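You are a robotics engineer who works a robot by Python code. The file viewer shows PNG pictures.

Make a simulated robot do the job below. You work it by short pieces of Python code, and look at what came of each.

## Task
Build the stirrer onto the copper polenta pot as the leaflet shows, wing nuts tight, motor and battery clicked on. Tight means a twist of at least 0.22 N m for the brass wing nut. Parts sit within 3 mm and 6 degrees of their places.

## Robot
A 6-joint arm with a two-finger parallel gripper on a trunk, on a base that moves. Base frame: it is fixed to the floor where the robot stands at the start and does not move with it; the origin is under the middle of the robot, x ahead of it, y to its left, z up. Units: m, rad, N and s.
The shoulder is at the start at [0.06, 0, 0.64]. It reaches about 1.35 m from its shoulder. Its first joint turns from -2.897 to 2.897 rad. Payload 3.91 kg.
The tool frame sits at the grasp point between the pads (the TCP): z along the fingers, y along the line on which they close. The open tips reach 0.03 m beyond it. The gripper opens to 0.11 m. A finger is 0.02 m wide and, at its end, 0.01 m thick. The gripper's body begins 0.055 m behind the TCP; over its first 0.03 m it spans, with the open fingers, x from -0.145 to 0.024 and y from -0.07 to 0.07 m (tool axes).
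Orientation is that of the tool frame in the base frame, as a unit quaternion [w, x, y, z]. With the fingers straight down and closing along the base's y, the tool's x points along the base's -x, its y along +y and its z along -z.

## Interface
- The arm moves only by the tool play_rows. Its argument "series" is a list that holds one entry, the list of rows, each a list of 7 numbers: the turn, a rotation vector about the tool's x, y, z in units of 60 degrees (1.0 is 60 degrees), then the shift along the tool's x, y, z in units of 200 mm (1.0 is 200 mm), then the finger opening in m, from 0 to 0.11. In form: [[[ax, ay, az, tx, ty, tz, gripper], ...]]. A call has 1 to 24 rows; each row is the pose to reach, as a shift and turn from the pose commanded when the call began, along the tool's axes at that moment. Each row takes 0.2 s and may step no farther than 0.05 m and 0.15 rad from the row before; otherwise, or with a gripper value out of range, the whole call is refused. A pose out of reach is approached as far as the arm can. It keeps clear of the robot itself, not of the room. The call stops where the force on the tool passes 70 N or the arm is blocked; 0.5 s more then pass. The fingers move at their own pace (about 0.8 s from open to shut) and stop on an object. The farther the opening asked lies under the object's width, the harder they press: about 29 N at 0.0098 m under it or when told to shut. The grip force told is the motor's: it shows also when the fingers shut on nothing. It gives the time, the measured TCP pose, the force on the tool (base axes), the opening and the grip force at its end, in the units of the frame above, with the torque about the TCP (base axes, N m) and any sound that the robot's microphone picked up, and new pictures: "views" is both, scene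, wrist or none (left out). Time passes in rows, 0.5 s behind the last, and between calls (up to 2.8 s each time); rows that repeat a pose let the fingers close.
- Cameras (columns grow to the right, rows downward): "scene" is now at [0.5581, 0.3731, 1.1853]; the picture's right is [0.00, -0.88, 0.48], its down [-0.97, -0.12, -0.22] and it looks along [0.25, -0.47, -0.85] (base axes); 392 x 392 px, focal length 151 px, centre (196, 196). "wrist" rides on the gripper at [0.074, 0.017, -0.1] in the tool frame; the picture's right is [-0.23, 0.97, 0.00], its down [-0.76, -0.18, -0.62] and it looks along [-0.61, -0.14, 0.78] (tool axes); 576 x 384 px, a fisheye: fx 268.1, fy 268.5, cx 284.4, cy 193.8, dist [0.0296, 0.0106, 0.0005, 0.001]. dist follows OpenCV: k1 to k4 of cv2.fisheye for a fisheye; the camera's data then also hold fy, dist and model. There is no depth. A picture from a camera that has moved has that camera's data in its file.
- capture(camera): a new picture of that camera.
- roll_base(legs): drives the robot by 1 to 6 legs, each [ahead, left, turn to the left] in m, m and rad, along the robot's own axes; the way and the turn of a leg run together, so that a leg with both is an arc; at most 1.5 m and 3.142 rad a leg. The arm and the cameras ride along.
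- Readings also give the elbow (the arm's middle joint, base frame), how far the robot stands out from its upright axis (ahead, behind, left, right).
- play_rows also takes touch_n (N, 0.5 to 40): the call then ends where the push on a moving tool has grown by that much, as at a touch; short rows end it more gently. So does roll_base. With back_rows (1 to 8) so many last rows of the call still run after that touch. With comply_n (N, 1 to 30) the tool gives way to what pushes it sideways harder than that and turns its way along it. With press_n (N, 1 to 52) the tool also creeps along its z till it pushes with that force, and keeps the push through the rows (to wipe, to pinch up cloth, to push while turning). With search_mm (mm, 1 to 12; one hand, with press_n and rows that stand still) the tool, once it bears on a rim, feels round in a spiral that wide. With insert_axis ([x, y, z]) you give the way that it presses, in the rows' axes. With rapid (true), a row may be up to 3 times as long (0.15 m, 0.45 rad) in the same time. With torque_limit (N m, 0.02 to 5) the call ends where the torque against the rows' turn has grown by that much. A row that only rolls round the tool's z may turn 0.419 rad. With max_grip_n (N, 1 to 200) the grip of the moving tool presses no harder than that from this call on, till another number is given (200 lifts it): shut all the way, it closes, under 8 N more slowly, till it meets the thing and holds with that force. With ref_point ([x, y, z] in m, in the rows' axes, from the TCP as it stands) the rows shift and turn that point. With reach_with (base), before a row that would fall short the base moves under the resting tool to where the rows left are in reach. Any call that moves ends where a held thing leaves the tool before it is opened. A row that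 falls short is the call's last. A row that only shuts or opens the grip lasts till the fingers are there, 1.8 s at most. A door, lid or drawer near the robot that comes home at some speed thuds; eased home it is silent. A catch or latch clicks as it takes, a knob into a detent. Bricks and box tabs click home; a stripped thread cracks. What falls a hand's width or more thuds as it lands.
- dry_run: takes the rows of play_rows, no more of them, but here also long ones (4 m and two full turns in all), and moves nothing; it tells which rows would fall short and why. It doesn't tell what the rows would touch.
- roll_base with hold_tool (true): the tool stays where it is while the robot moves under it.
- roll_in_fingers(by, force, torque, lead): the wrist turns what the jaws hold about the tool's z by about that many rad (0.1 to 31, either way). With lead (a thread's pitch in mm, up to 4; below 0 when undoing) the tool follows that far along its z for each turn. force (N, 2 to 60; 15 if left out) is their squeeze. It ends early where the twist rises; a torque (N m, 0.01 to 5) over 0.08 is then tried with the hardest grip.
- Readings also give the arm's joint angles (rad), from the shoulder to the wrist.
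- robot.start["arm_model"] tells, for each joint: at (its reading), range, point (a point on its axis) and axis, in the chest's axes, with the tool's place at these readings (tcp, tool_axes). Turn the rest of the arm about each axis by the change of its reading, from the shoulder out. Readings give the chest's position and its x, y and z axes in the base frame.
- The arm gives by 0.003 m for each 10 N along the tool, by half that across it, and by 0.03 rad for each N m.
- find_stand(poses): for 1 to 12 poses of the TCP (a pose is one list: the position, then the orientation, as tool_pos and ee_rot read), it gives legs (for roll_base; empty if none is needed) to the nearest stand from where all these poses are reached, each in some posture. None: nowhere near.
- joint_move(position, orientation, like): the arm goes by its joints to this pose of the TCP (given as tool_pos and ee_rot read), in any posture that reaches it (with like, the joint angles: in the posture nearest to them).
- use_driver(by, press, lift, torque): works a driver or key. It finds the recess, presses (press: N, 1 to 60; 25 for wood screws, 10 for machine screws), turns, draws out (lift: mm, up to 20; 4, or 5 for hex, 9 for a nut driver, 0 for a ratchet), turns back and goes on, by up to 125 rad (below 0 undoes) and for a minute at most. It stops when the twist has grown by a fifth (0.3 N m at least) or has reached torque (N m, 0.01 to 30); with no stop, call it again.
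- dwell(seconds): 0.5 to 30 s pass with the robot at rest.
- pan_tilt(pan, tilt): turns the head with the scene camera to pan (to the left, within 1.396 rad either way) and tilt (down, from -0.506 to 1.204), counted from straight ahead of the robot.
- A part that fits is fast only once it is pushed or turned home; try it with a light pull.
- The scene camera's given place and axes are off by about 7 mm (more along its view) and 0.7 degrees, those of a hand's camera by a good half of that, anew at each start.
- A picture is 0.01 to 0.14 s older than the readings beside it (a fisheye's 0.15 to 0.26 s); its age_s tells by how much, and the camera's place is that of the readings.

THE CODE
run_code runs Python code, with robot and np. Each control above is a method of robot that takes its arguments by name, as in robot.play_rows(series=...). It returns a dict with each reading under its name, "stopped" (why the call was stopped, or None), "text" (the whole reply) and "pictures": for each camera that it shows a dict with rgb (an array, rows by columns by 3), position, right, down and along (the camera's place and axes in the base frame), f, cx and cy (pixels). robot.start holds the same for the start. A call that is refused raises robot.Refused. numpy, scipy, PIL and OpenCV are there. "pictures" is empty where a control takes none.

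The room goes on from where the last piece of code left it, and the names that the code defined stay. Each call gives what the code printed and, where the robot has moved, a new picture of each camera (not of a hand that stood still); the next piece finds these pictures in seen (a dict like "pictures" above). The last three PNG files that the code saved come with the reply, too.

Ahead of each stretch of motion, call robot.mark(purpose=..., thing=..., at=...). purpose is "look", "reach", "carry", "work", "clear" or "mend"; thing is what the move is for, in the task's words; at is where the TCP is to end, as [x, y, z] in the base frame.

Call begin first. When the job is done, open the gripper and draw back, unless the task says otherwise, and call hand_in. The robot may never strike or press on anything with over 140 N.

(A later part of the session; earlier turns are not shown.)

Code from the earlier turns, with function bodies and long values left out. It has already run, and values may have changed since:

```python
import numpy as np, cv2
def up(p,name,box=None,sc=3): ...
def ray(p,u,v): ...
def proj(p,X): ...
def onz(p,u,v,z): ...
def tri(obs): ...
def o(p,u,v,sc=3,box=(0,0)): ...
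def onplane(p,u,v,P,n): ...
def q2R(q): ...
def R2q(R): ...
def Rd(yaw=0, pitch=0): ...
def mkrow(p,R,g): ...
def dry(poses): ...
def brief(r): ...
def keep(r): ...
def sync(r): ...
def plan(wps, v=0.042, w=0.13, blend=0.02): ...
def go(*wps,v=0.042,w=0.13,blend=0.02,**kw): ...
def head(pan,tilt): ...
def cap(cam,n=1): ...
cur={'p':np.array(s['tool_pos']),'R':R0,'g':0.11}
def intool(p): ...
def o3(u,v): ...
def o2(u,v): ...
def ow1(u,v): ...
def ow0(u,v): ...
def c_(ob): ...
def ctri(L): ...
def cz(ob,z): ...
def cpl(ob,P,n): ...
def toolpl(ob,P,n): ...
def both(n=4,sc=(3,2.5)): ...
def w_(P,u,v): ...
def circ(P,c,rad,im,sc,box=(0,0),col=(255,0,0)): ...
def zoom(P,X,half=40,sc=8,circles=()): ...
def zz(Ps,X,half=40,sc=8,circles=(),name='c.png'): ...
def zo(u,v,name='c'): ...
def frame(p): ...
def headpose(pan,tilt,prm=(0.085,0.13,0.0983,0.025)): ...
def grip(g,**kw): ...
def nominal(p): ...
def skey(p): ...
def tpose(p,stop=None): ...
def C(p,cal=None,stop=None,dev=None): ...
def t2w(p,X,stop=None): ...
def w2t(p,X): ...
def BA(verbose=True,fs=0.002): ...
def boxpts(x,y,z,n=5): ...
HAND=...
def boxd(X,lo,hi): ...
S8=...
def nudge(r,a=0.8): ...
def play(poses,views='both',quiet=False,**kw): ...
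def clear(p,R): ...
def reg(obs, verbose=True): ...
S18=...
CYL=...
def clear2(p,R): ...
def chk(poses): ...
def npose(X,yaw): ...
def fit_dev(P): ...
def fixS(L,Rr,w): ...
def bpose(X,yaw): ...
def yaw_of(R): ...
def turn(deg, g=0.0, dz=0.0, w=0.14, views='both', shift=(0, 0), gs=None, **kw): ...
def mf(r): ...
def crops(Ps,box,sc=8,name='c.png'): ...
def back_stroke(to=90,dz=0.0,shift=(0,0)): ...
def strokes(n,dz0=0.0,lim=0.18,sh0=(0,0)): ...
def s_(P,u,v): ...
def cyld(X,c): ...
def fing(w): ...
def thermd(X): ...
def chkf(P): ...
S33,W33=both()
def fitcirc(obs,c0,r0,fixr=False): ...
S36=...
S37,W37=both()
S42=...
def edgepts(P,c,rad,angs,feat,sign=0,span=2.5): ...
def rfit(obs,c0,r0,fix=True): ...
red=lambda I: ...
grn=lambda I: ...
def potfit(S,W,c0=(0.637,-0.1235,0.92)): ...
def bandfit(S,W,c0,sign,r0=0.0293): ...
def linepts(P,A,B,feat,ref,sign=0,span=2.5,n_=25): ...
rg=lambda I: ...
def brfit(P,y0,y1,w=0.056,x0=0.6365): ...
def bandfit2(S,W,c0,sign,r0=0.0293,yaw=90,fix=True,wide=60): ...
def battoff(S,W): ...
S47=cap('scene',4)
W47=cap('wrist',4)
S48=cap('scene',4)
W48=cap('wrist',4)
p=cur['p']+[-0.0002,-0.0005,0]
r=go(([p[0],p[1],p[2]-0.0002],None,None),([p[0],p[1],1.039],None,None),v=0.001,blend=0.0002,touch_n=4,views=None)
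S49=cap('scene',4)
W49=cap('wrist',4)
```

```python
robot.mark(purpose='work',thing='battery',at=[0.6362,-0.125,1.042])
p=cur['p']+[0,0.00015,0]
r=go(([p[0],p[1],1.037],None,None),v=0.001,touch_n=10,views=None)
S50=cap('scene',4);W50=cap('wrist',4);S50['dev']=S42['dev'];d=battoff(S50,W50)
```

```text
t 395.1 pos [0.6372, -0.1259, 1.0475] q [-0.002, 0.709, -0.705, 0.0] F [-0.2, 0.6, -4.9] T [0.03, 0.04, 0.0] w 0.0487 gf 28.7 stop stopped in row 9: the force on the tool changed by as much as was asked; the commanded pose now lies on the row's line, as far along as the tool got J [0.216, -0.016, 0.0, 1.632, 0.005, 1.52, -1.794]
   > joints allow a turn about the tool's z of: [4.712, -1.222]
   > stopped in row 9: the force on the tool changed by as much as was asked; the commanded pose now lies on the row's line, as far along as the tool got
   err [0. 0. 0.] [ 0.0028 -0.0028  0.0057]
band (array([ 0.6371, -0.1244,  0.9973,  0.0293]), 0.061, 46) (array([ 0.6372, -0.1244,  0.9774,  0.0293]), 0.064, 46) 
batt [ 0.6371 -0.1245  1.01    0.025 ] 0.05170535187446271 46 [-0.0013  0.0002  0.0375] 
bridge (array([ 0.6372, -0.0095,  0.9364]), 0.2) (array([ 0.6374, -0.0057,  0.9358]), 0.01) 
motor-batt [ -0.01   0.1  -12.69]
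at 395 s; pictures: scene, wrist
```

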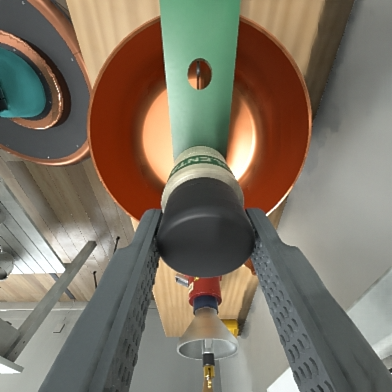

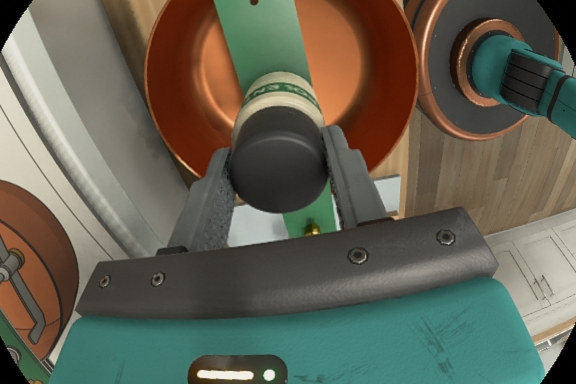

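```python
p=cur['p']+[0,0.0001,0]
r=go(([p[0],p[1],1.033],None,None),v=0.001,touch_n=20,views=None)
S51=cap('scene',4);W51=cap('wrist',4);S51['dev']=S42['dev'];d=battoff(S51,W51)
```

```text
t 398.5 pos [0.6379, -0.1258, 1.0438] q [-0.002, 0.709, -0.705, 0.0] F [0.2, -2.6, 1.4] T [-0.07, 0.01, -0.03] w 0.0482 gf 29.2 stop stopped in row 15: the force on the tool changed by as much as was asked; the commanded pose now lies on the row's line, as far along as the tool got J [0.215, -0.014, 0.0, 1.635, 0.002, 1.517, -1.791]
   > joints allow a turn about the tool's z of: [4.712, -1.222]
   > heard: snap
   > stopped in row 15: the force on the tool changed by as much as was asked; the commanded pose now lies on the row's line, as far along as the tool got
   err [0. 0. 0.] [ 0.0028 -0.0028  0.0057]
band (array([ 0.6378, -0.1243,  0.9951,  0.0293]), 0.06, 46) (array([ 0.6379, -0.1242,  0.9753,  0.0293]), 0.062, 46) 
batt [ 0.6378 -0.1244  1.0063  0.025 ] 0.05822804367390175 46 [-0.0013  0.0002  0.0375] 
bridge (array([ 0.638 , -0.0102,  0.9345]), 0.26) (array([ 0.6382, -0.005 ,  0.9337]), 0.04) 
motor-batt [ -0.02   0.08 -11.19]
at 398 s; pictures: scene, wrist
```

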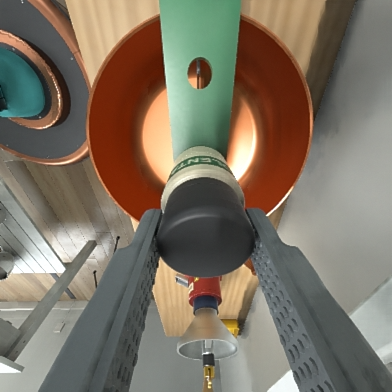

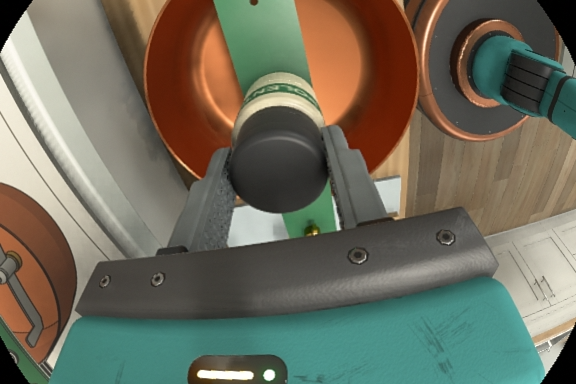

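```python
p=cur['p'].copy()
r=play([(p+[0,-0.0002,0.0012],cur['R'],0.0),(p+[0,-0.0003,0.0024],cur['R'],0.0)]+[(p+[0,-0.0003,0.003],cur['R'],0.0)]*3,views=None)
S52=cap('scene',4);W52=cap('wrist',4);S52['dev']=S42['dev'];d=battoff(S52,W52)
print(np.abs(S52['rgb'].astype(float)-S51['rgb']).mean())
```

```text
t 399.5 pos [0.6378, -0.1259, 1.0439] q [-0.003, 0.709, -0.705, 0.0] F [-0.5, 1.5, -8.7] T [0.04, 0.03, -0.02] w 0.0486 gf 28.7 stop None J [0.216, -0.016, 0.0, 1.635, 0.005, 1.517, -1.794]
   > mean force: [-0.15, 1.19, -8.29]
   > joints allow a turn about the tool's z of: [4.712, -1.222]
   err [-0.1  0.2 -2.9] [ 0.0042 -0.0042  0.0057]
band (array([ 0.6378, -0.1243,  0.9952,  0.0293]), 0.056, 46) (array([ 0.6379, -0.1243,  0.9754,  0.0293]), 0.065, 46) 
batt [ 0.6378 -0.1244  1.0064  0.025 ] 0.054887548535248465 46 [-0.0013  0.0002  0.0375] 
bridge (array([ 0.6378, -0.0088,  0.9344]), 0.23) (array([ 0.6382, -0.005 ,  0.9336]), 0.01) 
motor-batt [  0.    0.1 -11.2]
2.264611967235874
at 400 s; pictures: scene, wrist
```

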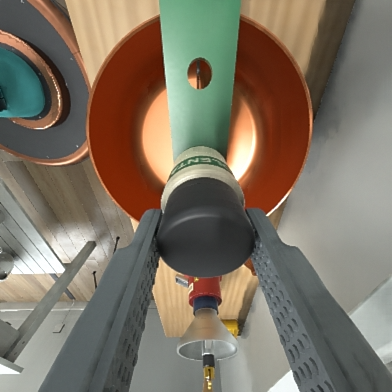

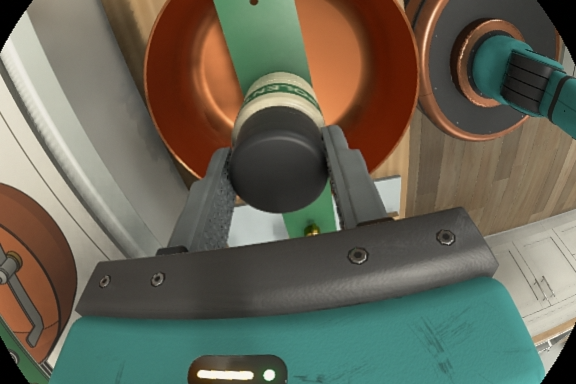

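```python
c=np.array([0.6735,0.2352,0.892])
cs=[(c,0.029),(c-[0,0,0.010],0.029),(c-[0,0,0.052],0.0135),(c-[0,0,0.08],0.015)]
zz([S42,W37],c-[0,0,0.035],half=88,sc=4,circles=cs)
zz([S18,S8],c-[0,0,0.035],half=70,sc=5,circles=cs,name='d.png')
```

```text
at 400 s; pictures: c.png, d.png
```

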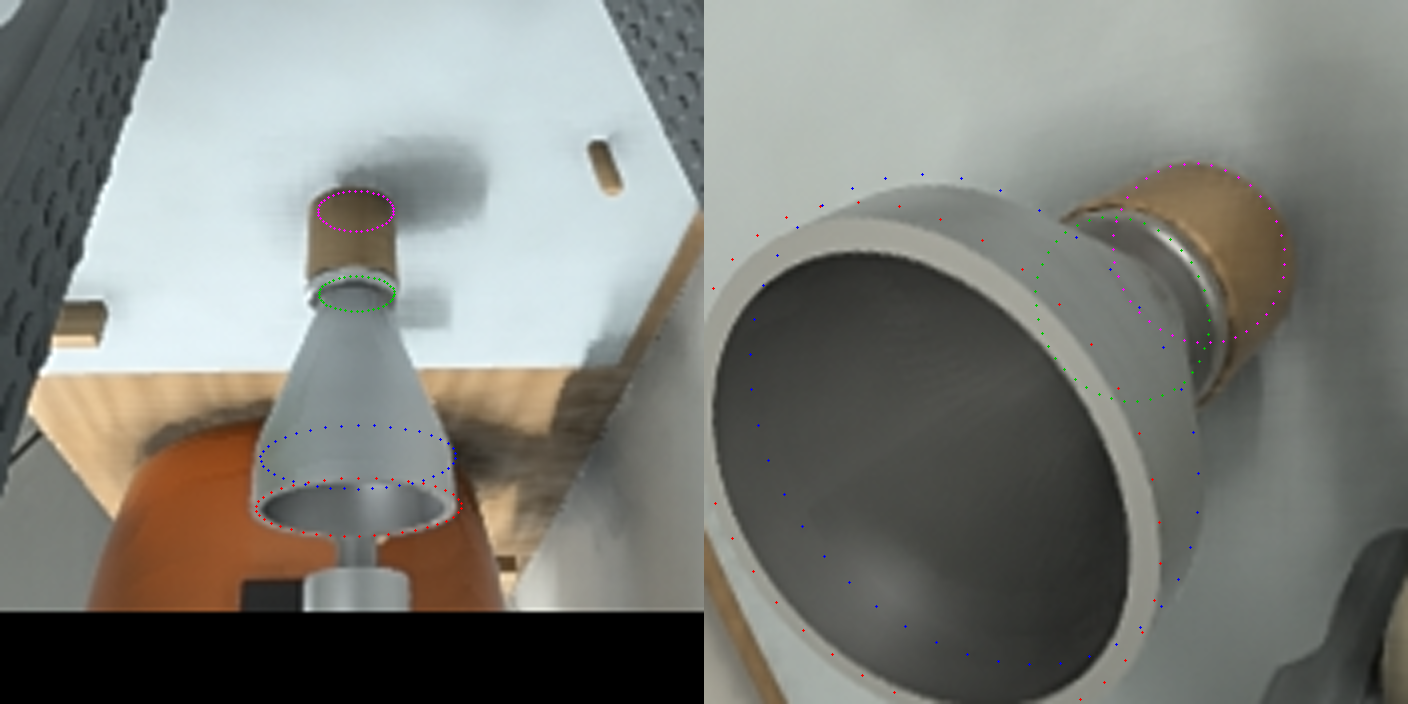

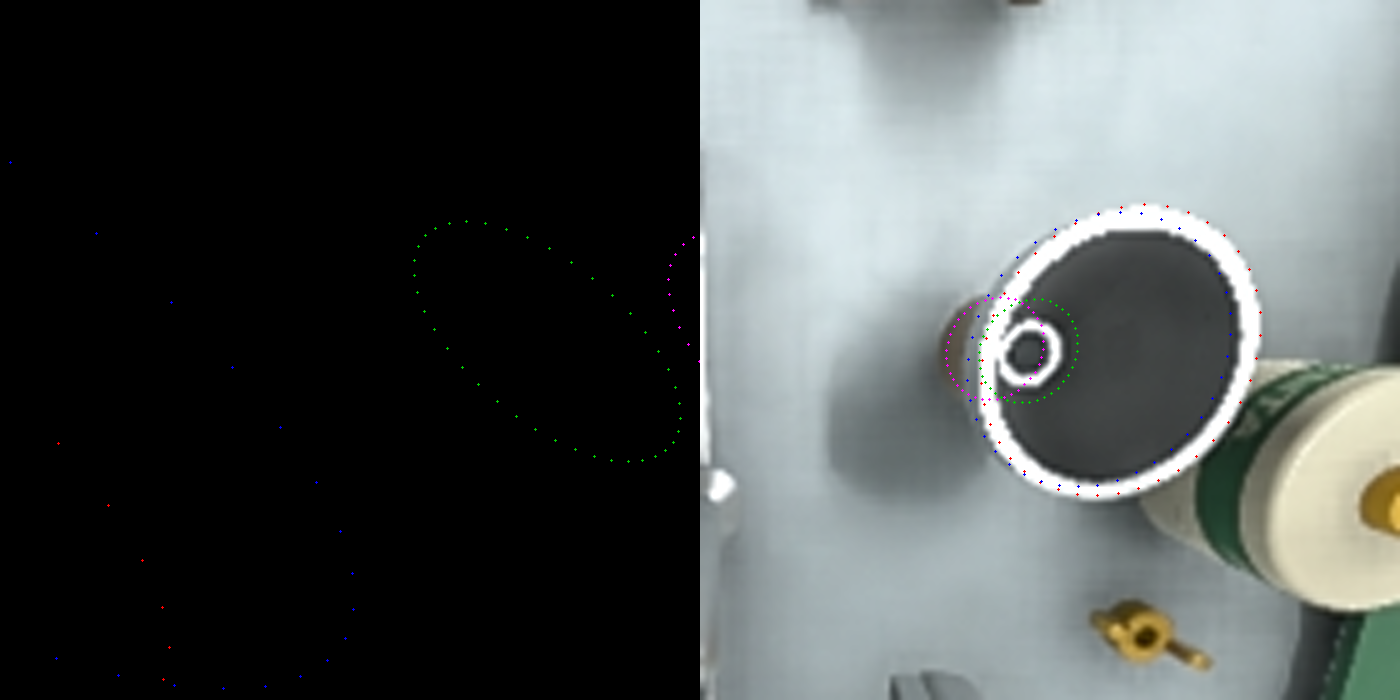

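```python
robot.mark(purpose='clear',thing='battery',at=[0.637,-0.11,1.08])
p=np.array(r['tool_pos'])
r=play([(p+[0,0.0002,0],cur['R'],0.064)],views=None)
CYL['motor']=(0.637,-0.124,0.030,1.005);CYL['knob']=(0.637,-0.124,0.026,1.04)
P=plan([([0.6372,-0.120,1.072],None,None),([0.632,-0.03,1.085],None,None),([0.632,0.16,1.04],None,0.07),([0.660,0.228,1.0],None,0.074),([0.6735,0.2345,0.97],None,0.074),([0.6735,0.2345,0.942],None,0.074)],v=0.036,blend=0.012)
if chk(P)>0.005:
    robot.mark(purpose='reach',thing='funnel',at=[0.6735,0.235,0.906])
    r=play(P,views=None)
    S53,W53=both()
```

```text
t 400.3 pos [0.6378, -0.1255, 1.0439] q [-0.002, 0.709, -0.705, 0.0] F [-0.3, -0.4, 0.2] T [0.0, 0.0, 0.02] w 0.0637 gf 0.0 stop None J [0.216, -0.014, 0.0, 1.635, 0.005, 1.517, -1.792]
   > joints allow a turn about the tool's z of: [4.712, -1.222]
   err [0.  0.2 0. ] [ 0.0028 -0.0028  0.0057]
clear {'body': 0.0252} 15
t 404.6 pos [0.6707, 0.2336, 0.944] q [-0.001, 0.708, -0.706, 0.001] F [0.0, 0.5, -0.1] T [0.01, -0.01, 0.0] w 0.0736 gf 0.1 stop None J [-0.367, 0.099, 0.0, 1.689, -0.002, 1.346, -1.21]
   > joints allow a turn about the tool's z of: [4.189, -1.745]
   err [-2.8 -0.9  2. ] [-0.     -0.0028  0.0028]
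at 405 s; pictures: scene, wrist, a.png, b.png
```

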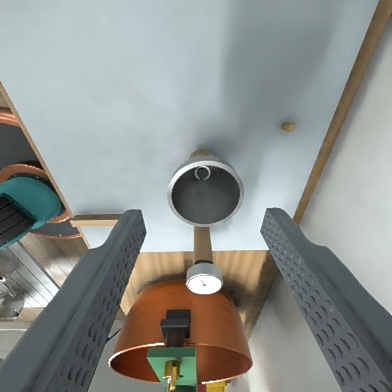

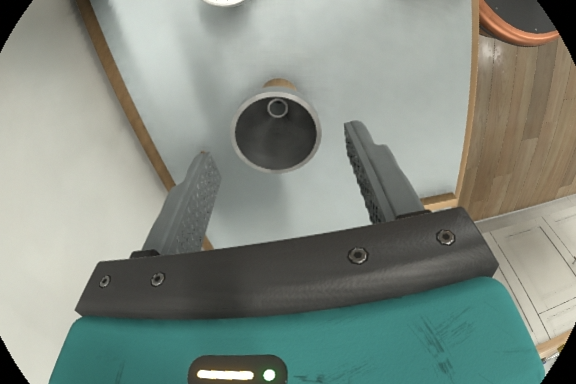

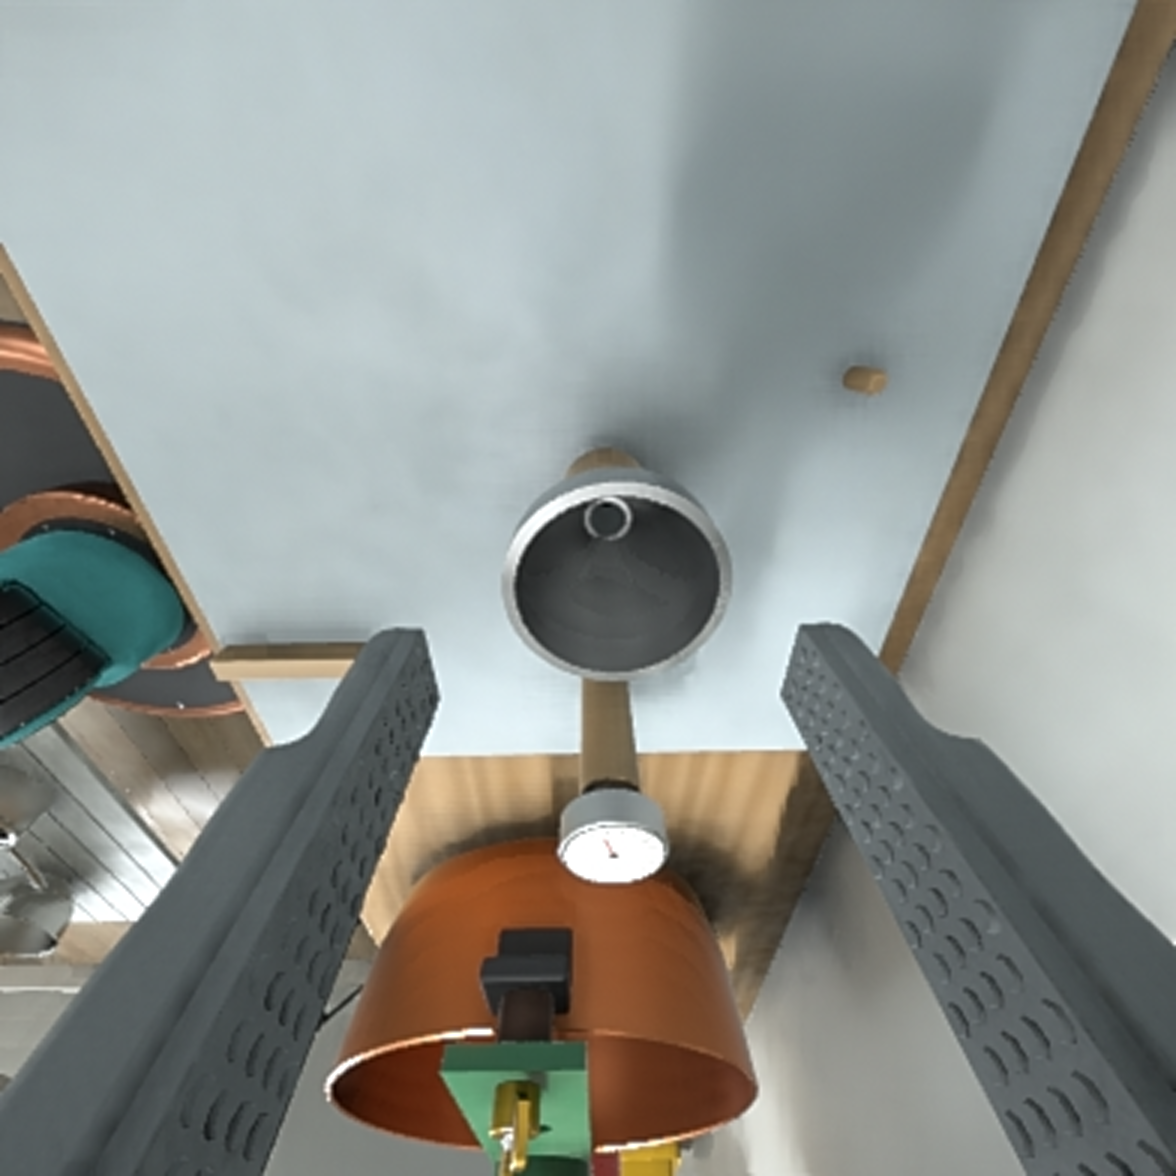

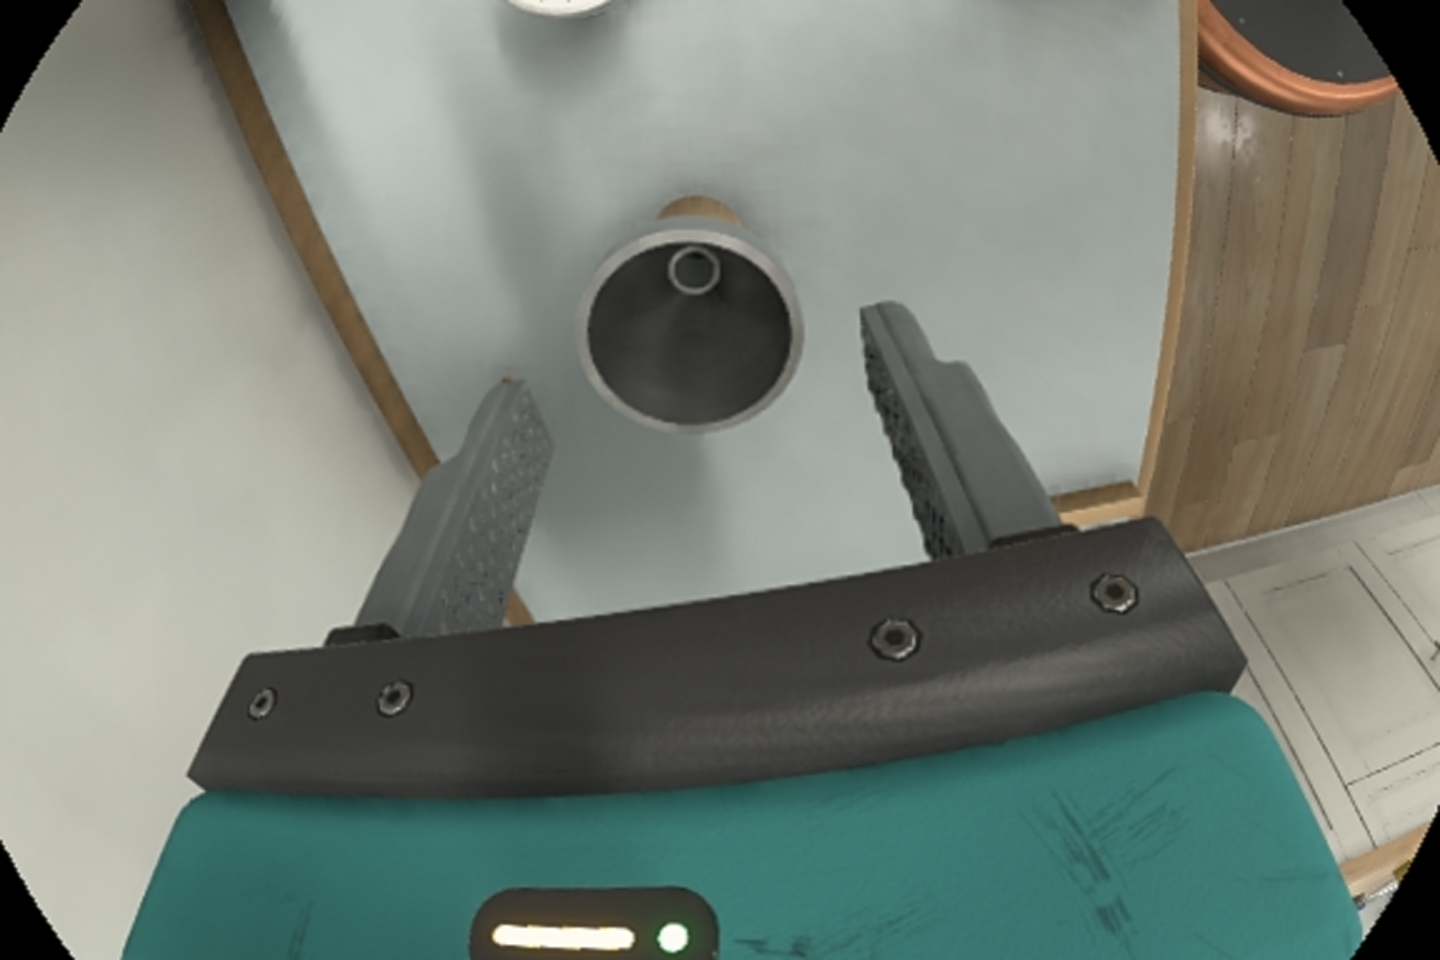

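```python
fixS(s_(S53,423,630),s_(S53,802,625),0.0736)
def ringfit(S,W,c0,r0,sign,spans=(4,2,1.5),A=range(0,360,10),feat=grn,fix=False):
    x=np.r_[c0,r0]
    for sp in spans:
        obs=edgepts(S,x[:3],x[3],A,feat,sign,sp)+edgepts(W,x[:3],x[3],A,feat,sign,sp)
        x,e,n=rfit(obs,x[:3],r0,fix)
    return x,round(e,3),n
c0=ctri([s_(S53,618,584),w_(W53,690,333)])[0];print(c0)
fr=ringfit(S53,W53,c0,0.026,1);print(fr)
print(ctri([s_(S53,608,518),w_(W53,694,270)]))
```

```text
dev [-0.0045  0.0002] [ 0.4 -0.1 -0.4  0.1]
[0.6737 0.236  0.8858]
(array([0.6735, 0.2356, 0.8902, 0.0261]), 0.128, 71)
(array([0.6735, 0.236 , 0.8391]), [0.2, 0.2])
at 405 s; pictures: none, as the robot has not moved
```

```python
nudge(r,0.85)
r=go(([0.6735,0.2357,0.928],None,None),([0.6735,0.2357,0.905],None,0.066),v=0.014,views=None)
S54=cap('scene',3);W54=cap('wrist',3);S54['dev']=S53['dev']
fr=ringfit(S54,W54,[0.6735,0.2357,0.891],0.026,1,spans=(5,3,1.5));print(fr,w2t(W54,fr[0][:3]))
```

```text
t 406.1 pos [0.6746, 0.2366, 0.9067] q [0.001, 0.708, -0.706, 0.002] F [-0.2, 0.1, 0.6] T [-0.01, -0.03, 0.01] w 0.0656 gf 0.1 stop None J [-0.37, 0.119, 0.0, 1.738, -0.003, 1.281, -1.204]
   > joints allow a turn about the tool's z of: [4.189, -1.745]
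   err [1.1 0.9 1.7] [-0.0042 -0.0014  0.0028]
(array([0.6742, 0.2355, 0.893 , 0.0258]), 0.169, 72) [0.001  0.0004 0.0137]
at 406 s; pictures: scene, wrist
```

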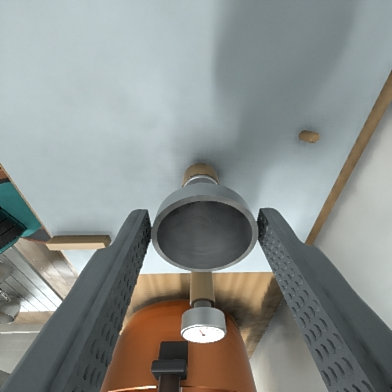

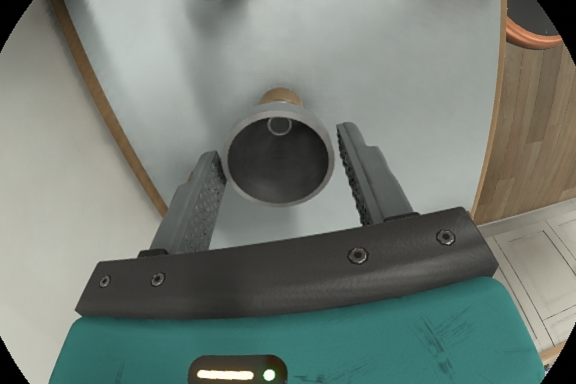

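```python
r=grip(0.0,max_grip_n=18,views=None)
if 0.052<r['width']<0.062:
    CYL.pop('funnel',None);nudge(r,0.7);p=cur['p'].copy()
    robot.mark(purpose='carry',thing='funnel',at=[0.6365,-0.04,1.005])
    r=go((p+[0,0,0.03],None,None),v=0.008,views=None)
    if abs(r['ft_force'][2])<4:
        P=plan([(p+[-0.002,-0.002,0.06],None,None),([0.632,0.17,1.05],None,None),([0.628,0.06,1.08],None,None),([0.636,-0.04,1.078],None,None),([0.636,-0.04,1.041],None,None)],v=0.034,blend=0.012)
        if chk(P)>0.005:
            r=play(P,views=None)
S55,W55=both()
```

```text
t 406.8 pos [0.6744, 0.2362, 0.9071] q [-0.001, 0.708, -0.706, -0.001] F [-0.2, 0.5, 0.7] T [0.0, -0.02, 0.05] w 0.056 gf 17.9 stop None J [-0.367, 0.117, 0.0, 1.738, 0.002, 1.283, -1.208]
   > mean force: [0.19, 0.12, -0.06]
   > joints allow a turn about the tool's z of: [4.189, -1.745]
   err [0.9 0.5 2.1] [ 0.0028 -0.      0.0028]
t 408.4 pos [0.6742, 0.2365, 0.9358] q [-0.001, 0.708, -0.706, -0.001] F [0.5, 0.5, -1.2] T [0.0, 0.0, 0.03] w 0.056 gf 17.4 stop None J [-0.367, 0.108, 0.0, 1.693, 0.002, 1.335, -1.208]
   > joints allow a turn about the tool's z of: [4.189, -1.745]
   err [ 0.1  0.5 -0.7] [ 0.0028 -0.      0.0028]
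clear {'body': 0.0232} 14
t 412.3 pos [0.6362, -0.0394, 1.0399] q [-0.002, 0.708, -0.706, -0.002] F [0.3, 0.9, -0.3] T [0.02, -0.01, 0.03] w 0.056 gf 17.1 stop None J [0.07, -0.037, 0.0, 1.669, 0.003, 1.506, -1.646]
   > joints allow a turn about the tool's z of: [4.538, -1.222]
   err [ 0.2  0.6 -1.1] [ 0.0057 -0.      0.0028]
at 412 s; pictures: scene, wrist, a.png, b.png
```

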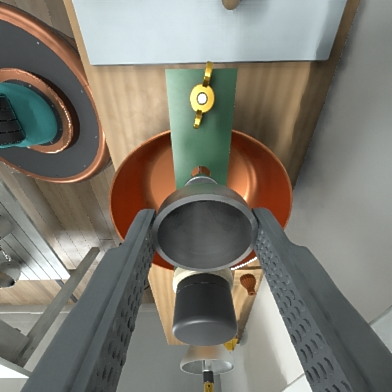

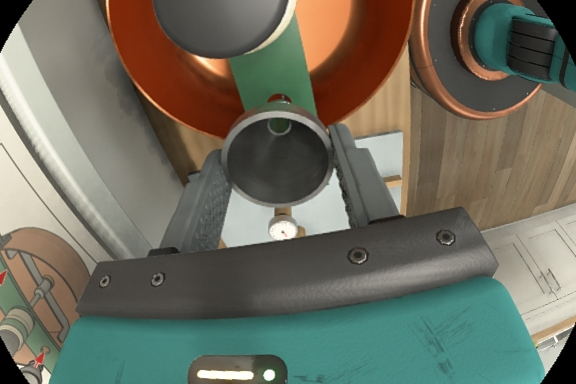

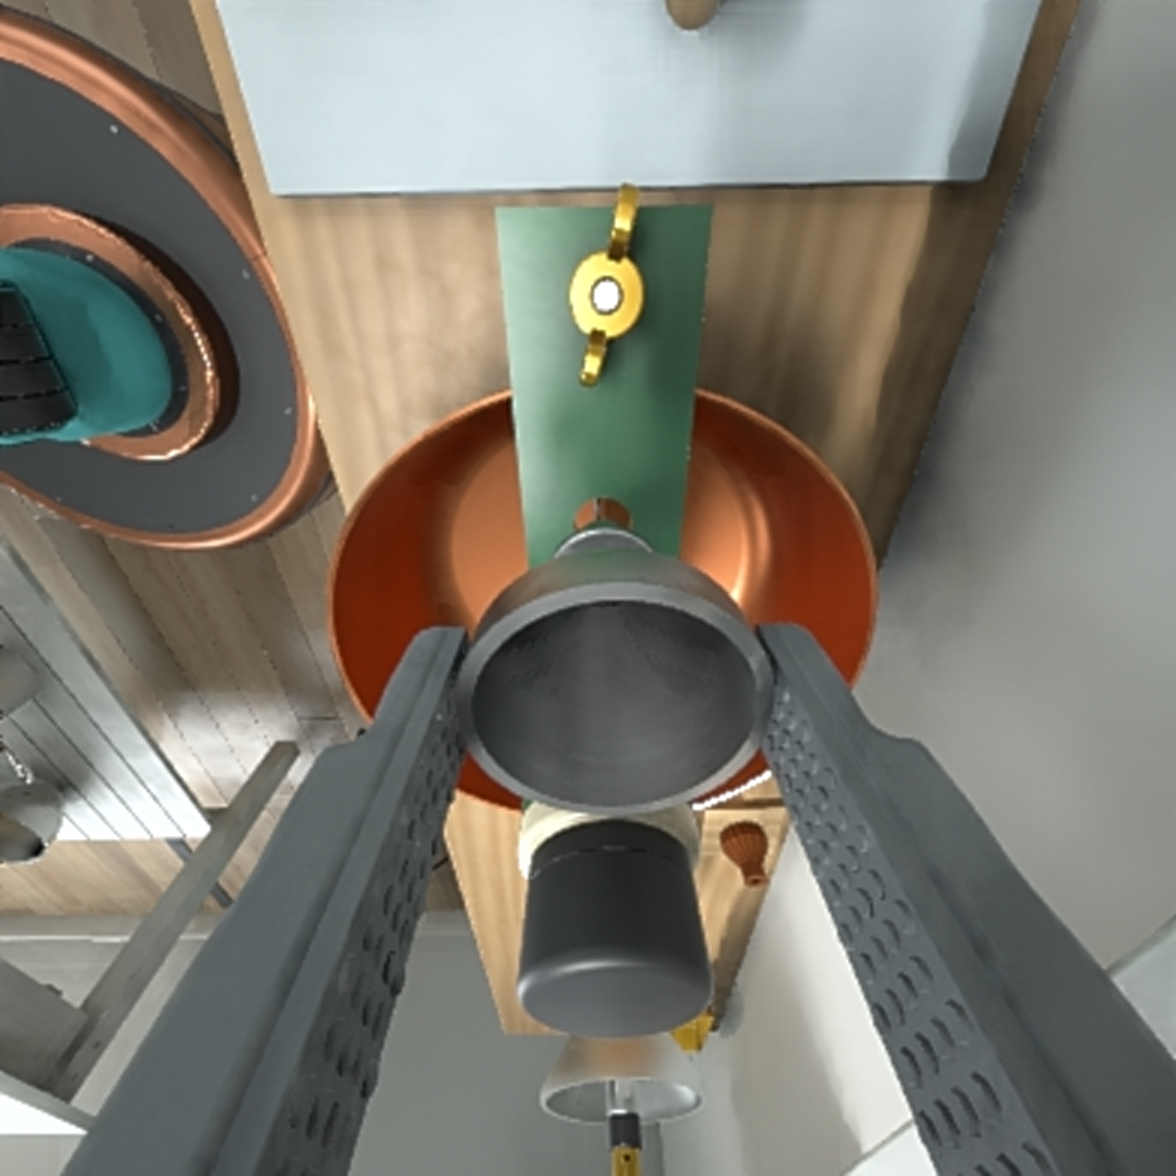

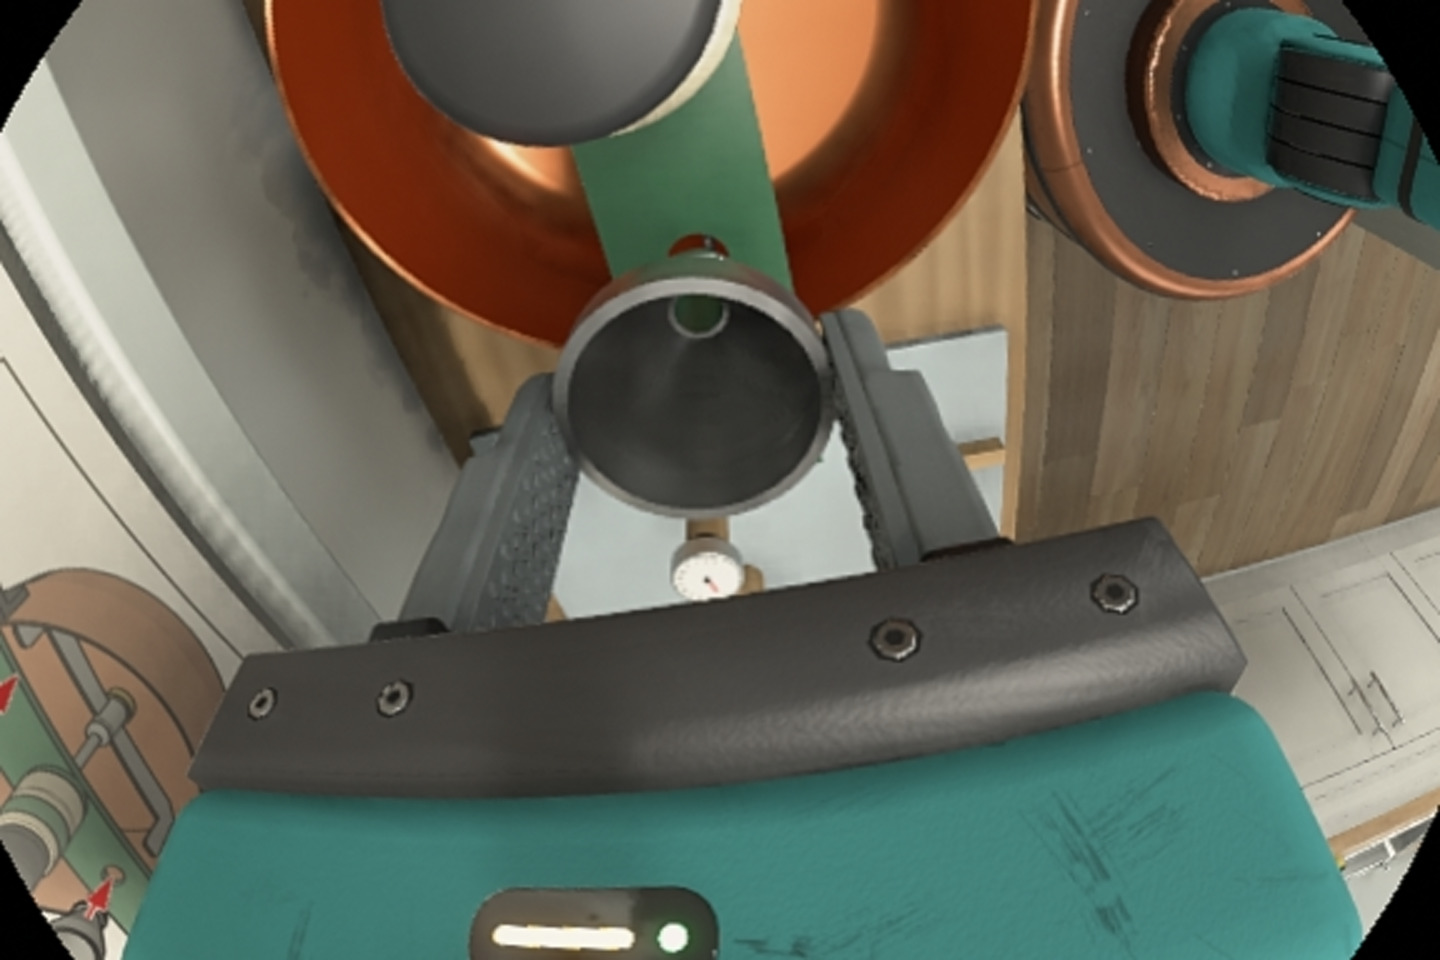

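```python
S55['dev']=S53['dev']
fr=ringfit(S55,W55,t2w(W55,[0.001,0,0.0137]),0.026,1,spans=(3,2,1.5));print(fr,w2t(W55,fr[0][:3]))
th=cz(w_(W55,698,311),fr[0][2]-0.0511);print('throat',th,w2t(W55,th))
h=np.array([0.6365,-0.04,0.9345])
zz([S55,W55],h,half=24,sc=14,circles=[(h,0.0099),(th-[0,0,0.024],0.009)])
print(brfit(S55,-0.04,-0.005),brfit(W55,-0.045,-0.07))
```

```text
(array([ 0.6361, -0.0401,  1.026 ,  0.0259]), 0.068, 71) [0.0007 0.0002 0.0139]
throat [ 0.6362 -0.0394  0.9749] [ 0.0003 -0.      0.065 ]
(array([ 0.6373, -0.0085,  0.9364]), 0.1) (array([ 0.6381, -0.0121,  0.9355]), 0.08)
at 412 s; pictures: c.png
```

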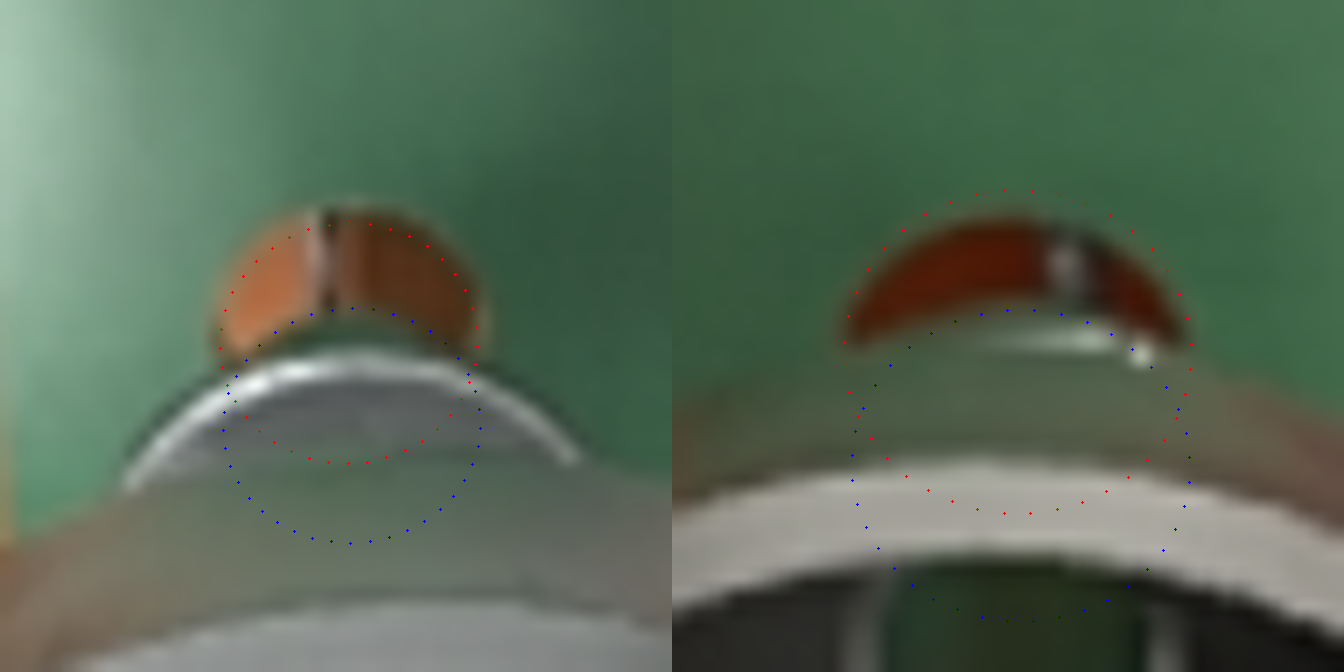

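```python
cur['p']=np.array(r['tool_pos']);p=cur['p']+[0.0004,0.0005,0]
r=go(([p[0],p[1],1.034],None,None),([p[0],p[1],1.001],None,None),v=0.0025,blend=0.001,touch_n=3.5,views=None)
S56,W56=both();S56['dev']=S53['dev']
fr=ringfit(S56,W56,t2w(W56,[0.001,0,0.0137]),0.026,1,spans=(3,2,1.5));print(fr,w2t(W56,fr[0][:3]))
print(brfit(S56,-0.035,-0.005),brfit(W56,-0.045,-0.07))
```

```text
t 416.8 pos [0.6369, -0.0397, 1.001] q [-0.002, 0.708, -0.706, -0.002] F [0.3, 0.7, 0.7] T [0.04, -0.04, -0.01] w 0.056 gf 17.5 stop stopped in row 18: the force on the tool changed by as much as was asked; the commanded pose now lies on the row's line, as far along as the tool got J [0.07, -0.033, 0.0, 1.733, 0.003, 1.44, -1.644]
   > joints allow a turn about the tool's z of: [4.538, -1.222]
   > stopped in row 18: the force on the tool changed by as much as was asked; the commanded pose now lies on the row's line, as far along as the tool got
   err [0. 0. 0.] [ 0.0057 -0.      0.0028]
(array([ 0.6367, -0.0404,  0.9871,  0.0259]), 0.057, 71) [0.0007 0.0002 0.0139]
(array([ 0.6363, -0.0049,  0.9331]), 0.12) (array([ 0.637 , -0.0084,  0.9333]), 0.05)
at 417 s; pictures: scene, wrist, a.png, b.png
```

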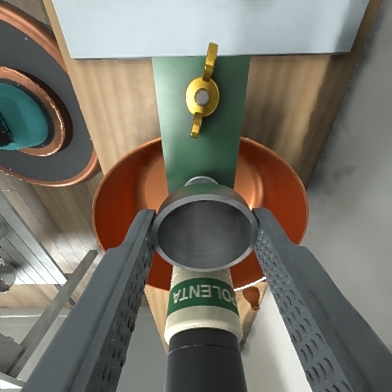

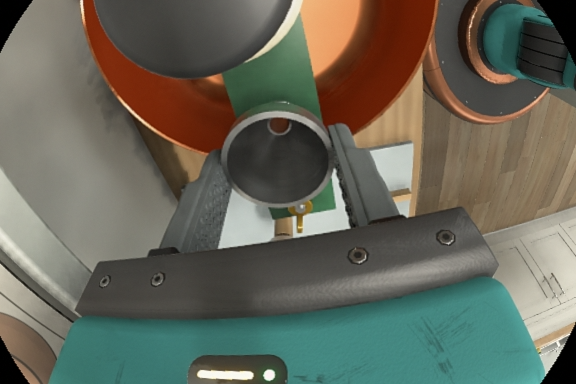

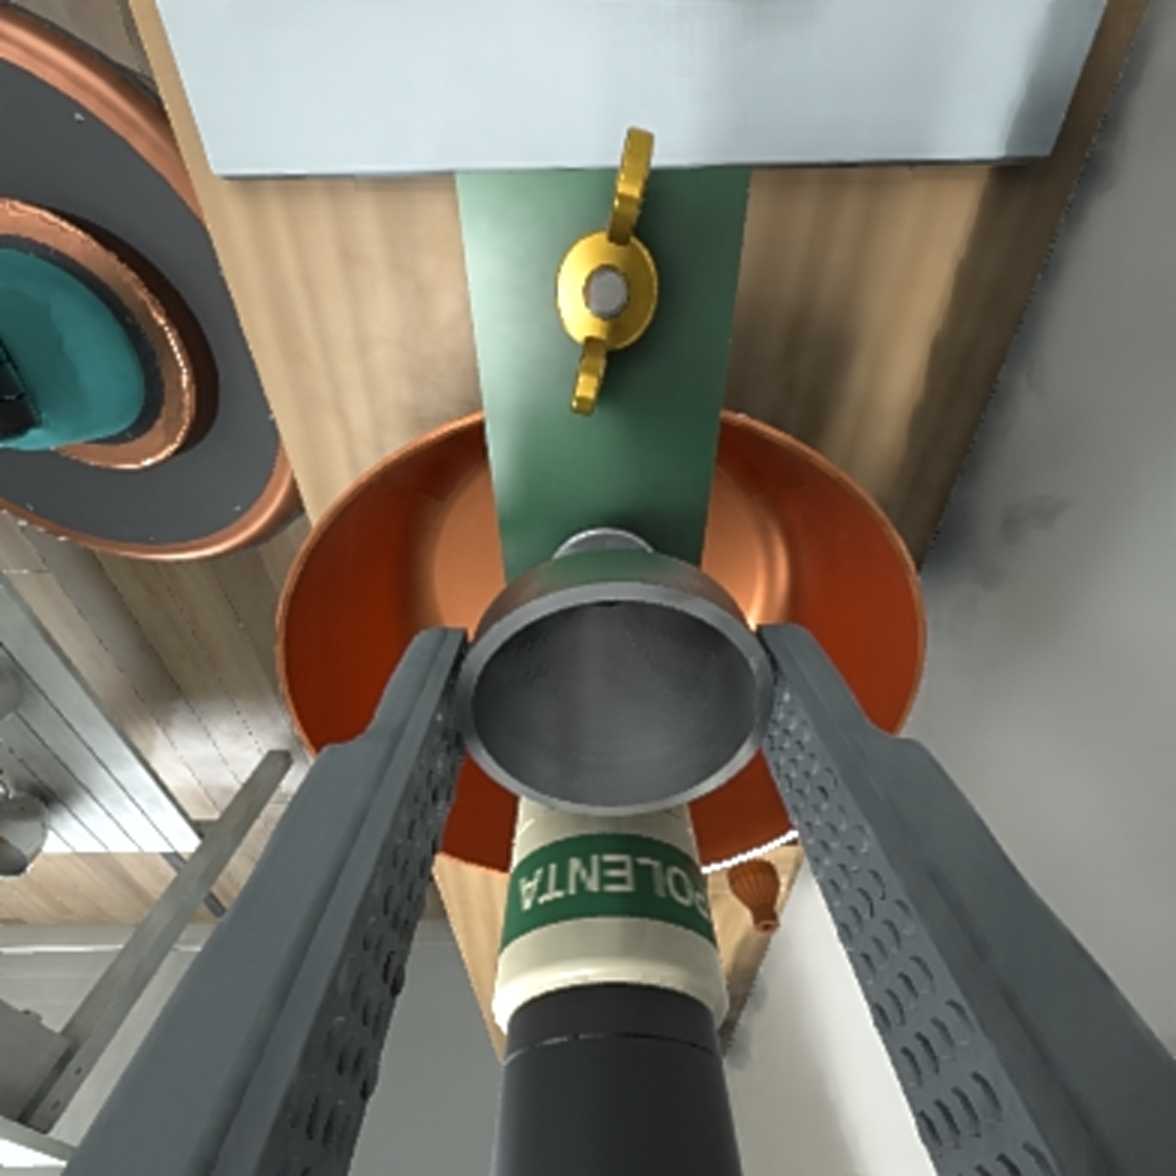

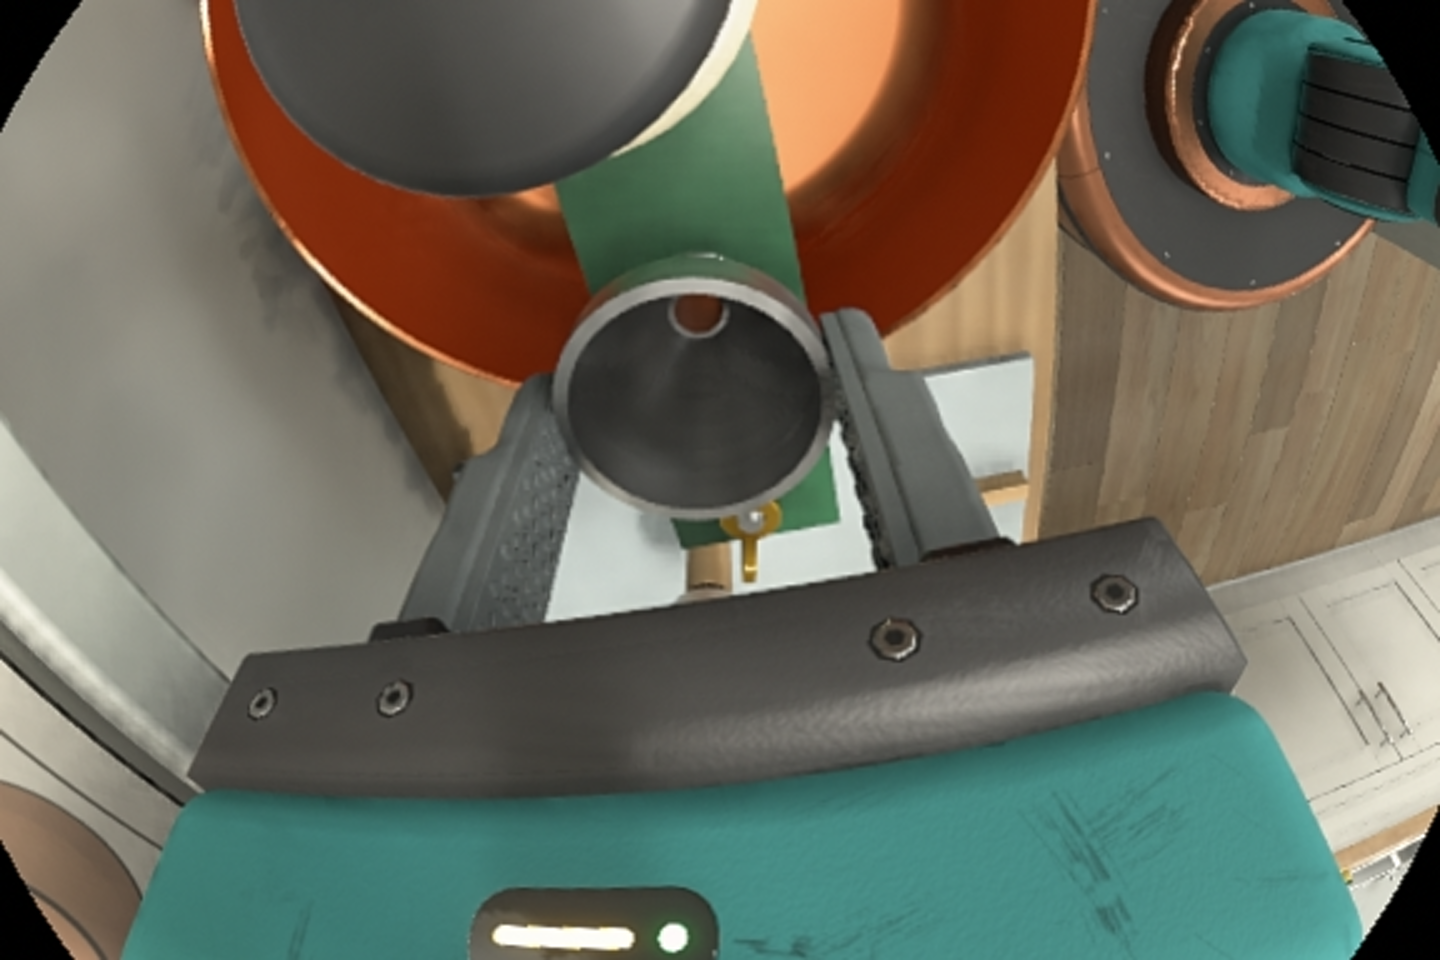

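```python
T=ctri([s_(S53,613,855),w_(W55,707,580),s_(S36,710,941)]);print(T)
c=T[0]
cs=[(c,0.018),(c-[0,0,0.014],0.018),(c-[0,0,0.03],0.009),(c*[1,1,0]+[0,0,0.812],0.009)]
zz([S53,S54],c-[0,0,0.03],half=50,sc=7,circles=cs)
zz([S37,S33,W33],c-[0,0,0.02],half=48,sc=5,circles=cs,name='d.png')
print({k:(v.min(0),v.max(0)) for k,v in HAND.items()})
th=CYL.pop('thermo');CYL['funnel']=(0.6367,-0.04,0.03,0.99)
def show(p,R): return {k:round(v,3) for k,v in clear2(p,R).items() if v<0.035}
for yaw,pit in [(90,-10),(90,-15),(90,-20),(90,-25),(100,-15),(110,-15),(-90,15),(-90,20),(-90,25),(-80,20),(-70,20),(-60,20),(-80,15),(-70,15),(0,45),(0,55),(-30,35),(-45,30)]:
    R=Rd(yaw,pit);o_=R.apply([0,0,-0.021])
    print(yaw,pit,'pick',show(np.array([0.675,0.136,0.896])+o_,R),'up',show(np.array([0.675,0.136,0.975])+o_,R),'|place',show(np.array([0.638,-0.2065,0.957])+o_,R),'hov',show(np.array([0.638,-0.2065,1.03])+o_,R))
```

```text
(array([0.6742, 0.1377, 0.903 ]), [0.9, 1.3, 0.8])
{'body': (array([-0.022, -0.058, -0.14 ]), array([ 0.022,  0.058, -0.054])), 'head': (array([-0.1114, -0.035 , -0.1686]), array([-0.0428,  0.035 , -0.0381])), 'cam': (array([ 0.0531, -0.0079, -0.1336]), array([ 0.1049,  0.044 , -0.0823])), 'wrist': (array([-0.0495, -0.0499, -0.25  ]), array([ 0.05  ,  0.0499, -0.13  ]))}
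90 -10 pick {'body': 0.021, 'cam': 0.027, 'wrist': 0.005} up {'body': 0.007, 'wrist': 0.024} |place {'motor': -0.003, 'knob': -0.023, 'body': 0.014, 'wrist': 0.034} hov {'knob': 0.035, 'body': 0.025}
90 -15 pick {'body': 0.034, 'cam': 0.025, 'wrist': 0.015} up {'body': 0.014} |place {'shaft': 0.032, 'motor': -0.011, 'knob': -0.024, 'funnel': 0.034, 'body': 0.014, 'wrist': 0.033} hov {'knob': 0.027, 'body': 0.024}
90 -20 pick {'cam': 0.025, 'wrist': 0.028} up {'body': 0.021} |place {'shaft': 0.024, 'motor': -0.018, 'knob': -0.024, 'funnel': 0.023, 'body': 0.014, 'wrist': 0.031} hov {'knob': 0.019, 'body': 0.022}
90 -25 pick {'cam': 0.024} up {'body': 0.028} |place {'shaft': 0.016, 'motor': -0.019, 'knob': -0.024, 'funnel': 0.013, 'body': 0.014, 'wrist': 0.028} hov {'knob': 0.01, 'body': 0.02}
100 -15 pick {'cam': 0.018, 'wrist': 0.019} up {'body': 0.019, 'cam': 0.031} |place {'shaft': 0.032, 'motor': -0.011, 'knob': -0.021, 'funnel': 0.033, 'body': 0.016} hov {'knob': 0.027, 'body': 0.028}
110 -15 pick {'cam': 0.01, 'wrist': 0.021} up {'body': 0.024, 'cam': 0.023} |place {'shaft': 0.032, 'motor': -0.011, 'knob': -0.018, 'funnel': 0.03, 'body': 0.019} hov {'knob': 0.027, 'body': 0.03}
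-90 15 pick {'sL': 0.026, 'body': 0.034, 'head': -0.003, 'wrist': 0.016} up {'body': 0.014, 'head': -0.003, 'wrist': 0.035} |place {'motor': 0.022, 'knob': -0.002, 'body': 0.014, 'cam': 0.027, 'wrist': 0.033} hov {'body': 0.024}
-90 20 pick {'sL': 0.035, 'head': -0.003, 'wrist': 0.027} up {'body': 0.021, 'head': -0.003} |place {'motor': 0.016, 'knob': -0.005, 'body': 0.014, 'cam': 0.027, 'wrist': 0.031} hov {'body': 0.022}
-90 25 pick {'head': -0.003} up {'body': 0.028, 'head': -0.003} |place {'motor': 0.011, 'knob': -0.003, 'funnel': 0.027, 'body': 0.014, 'cam': 0.029, 'wrist': 0.028} hov {'body': 0.02}
-80 20 pick {'sL': 0.032, 'head': -0.009, 'wrist': 0.031} up {'body': 0.026, 'head': -0.008} |place {'motor': 0.017, 'knob': -0.005, 'body': 0.017, 'head': 0.028} hov {'body': 0.029}
-70 20 pick {'sL': 0.033, 'head': -0.009, 'wrist': 0.034} up {'body': 0.031, 'head': -0.014} |place {'motor': 0.015, 'knob': -0.005, 'body': 0.022, 'head': 0.02} hov {'body': 0.032}
-60 20 pick {'bracket': 0.032, 'head': -0.009} up {'head': -0.011} |place {'motor': 0.015, 'knob': -0.003, 'body': 0.027, 'head': 0.013} hov {'head': 0.029}
-80 15 pick {'sL': 0.024, 'head': -0.01, 'wrist': 0.018} up {'body': 0.019, 'head': -0.01} |place {'motor': 0.023, 'knob': -0.003, 'body': 0.016, 'head': 0.027} hov {'body': 0.028}
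-70 15 pick {'sL': 0.026, 'head': -0.014, 'wrist': 0.021} up {'body': 0.024, 'head': -0.017} |place {'motor': 0.02, 'knob': -0.003, 'body': 0.019, 'head': 0.016} hov {'body': 0.03, 'head': 0.032}
0 45 pick {'sL': 0.025, 'bridge': 0.03, 'head': 0.032} up {'head': 0.018} |place {'motor': 0.024, 'knob': 0.018} hov {}
0 55 pick {'sL': 0.026, 'bridge': 0.03} up {'head': 0.035} |place {'pot': 0.032, 'motor': 0.027, 'knob': 0.026} hov {}
-30 35 pick {'head': 0.011} up {'head': 0.005} |place {'motor': 0.001, 'knob': -0.013, 'head': 0.029} hov {}
-45 30 pick {'head': 0.007} up {'head': 0.001} |place {'motor': 0.006, 'knob': -0.023, 'head': 0.02} hov {}
at 417 s; pictures: c.png, d.png
```

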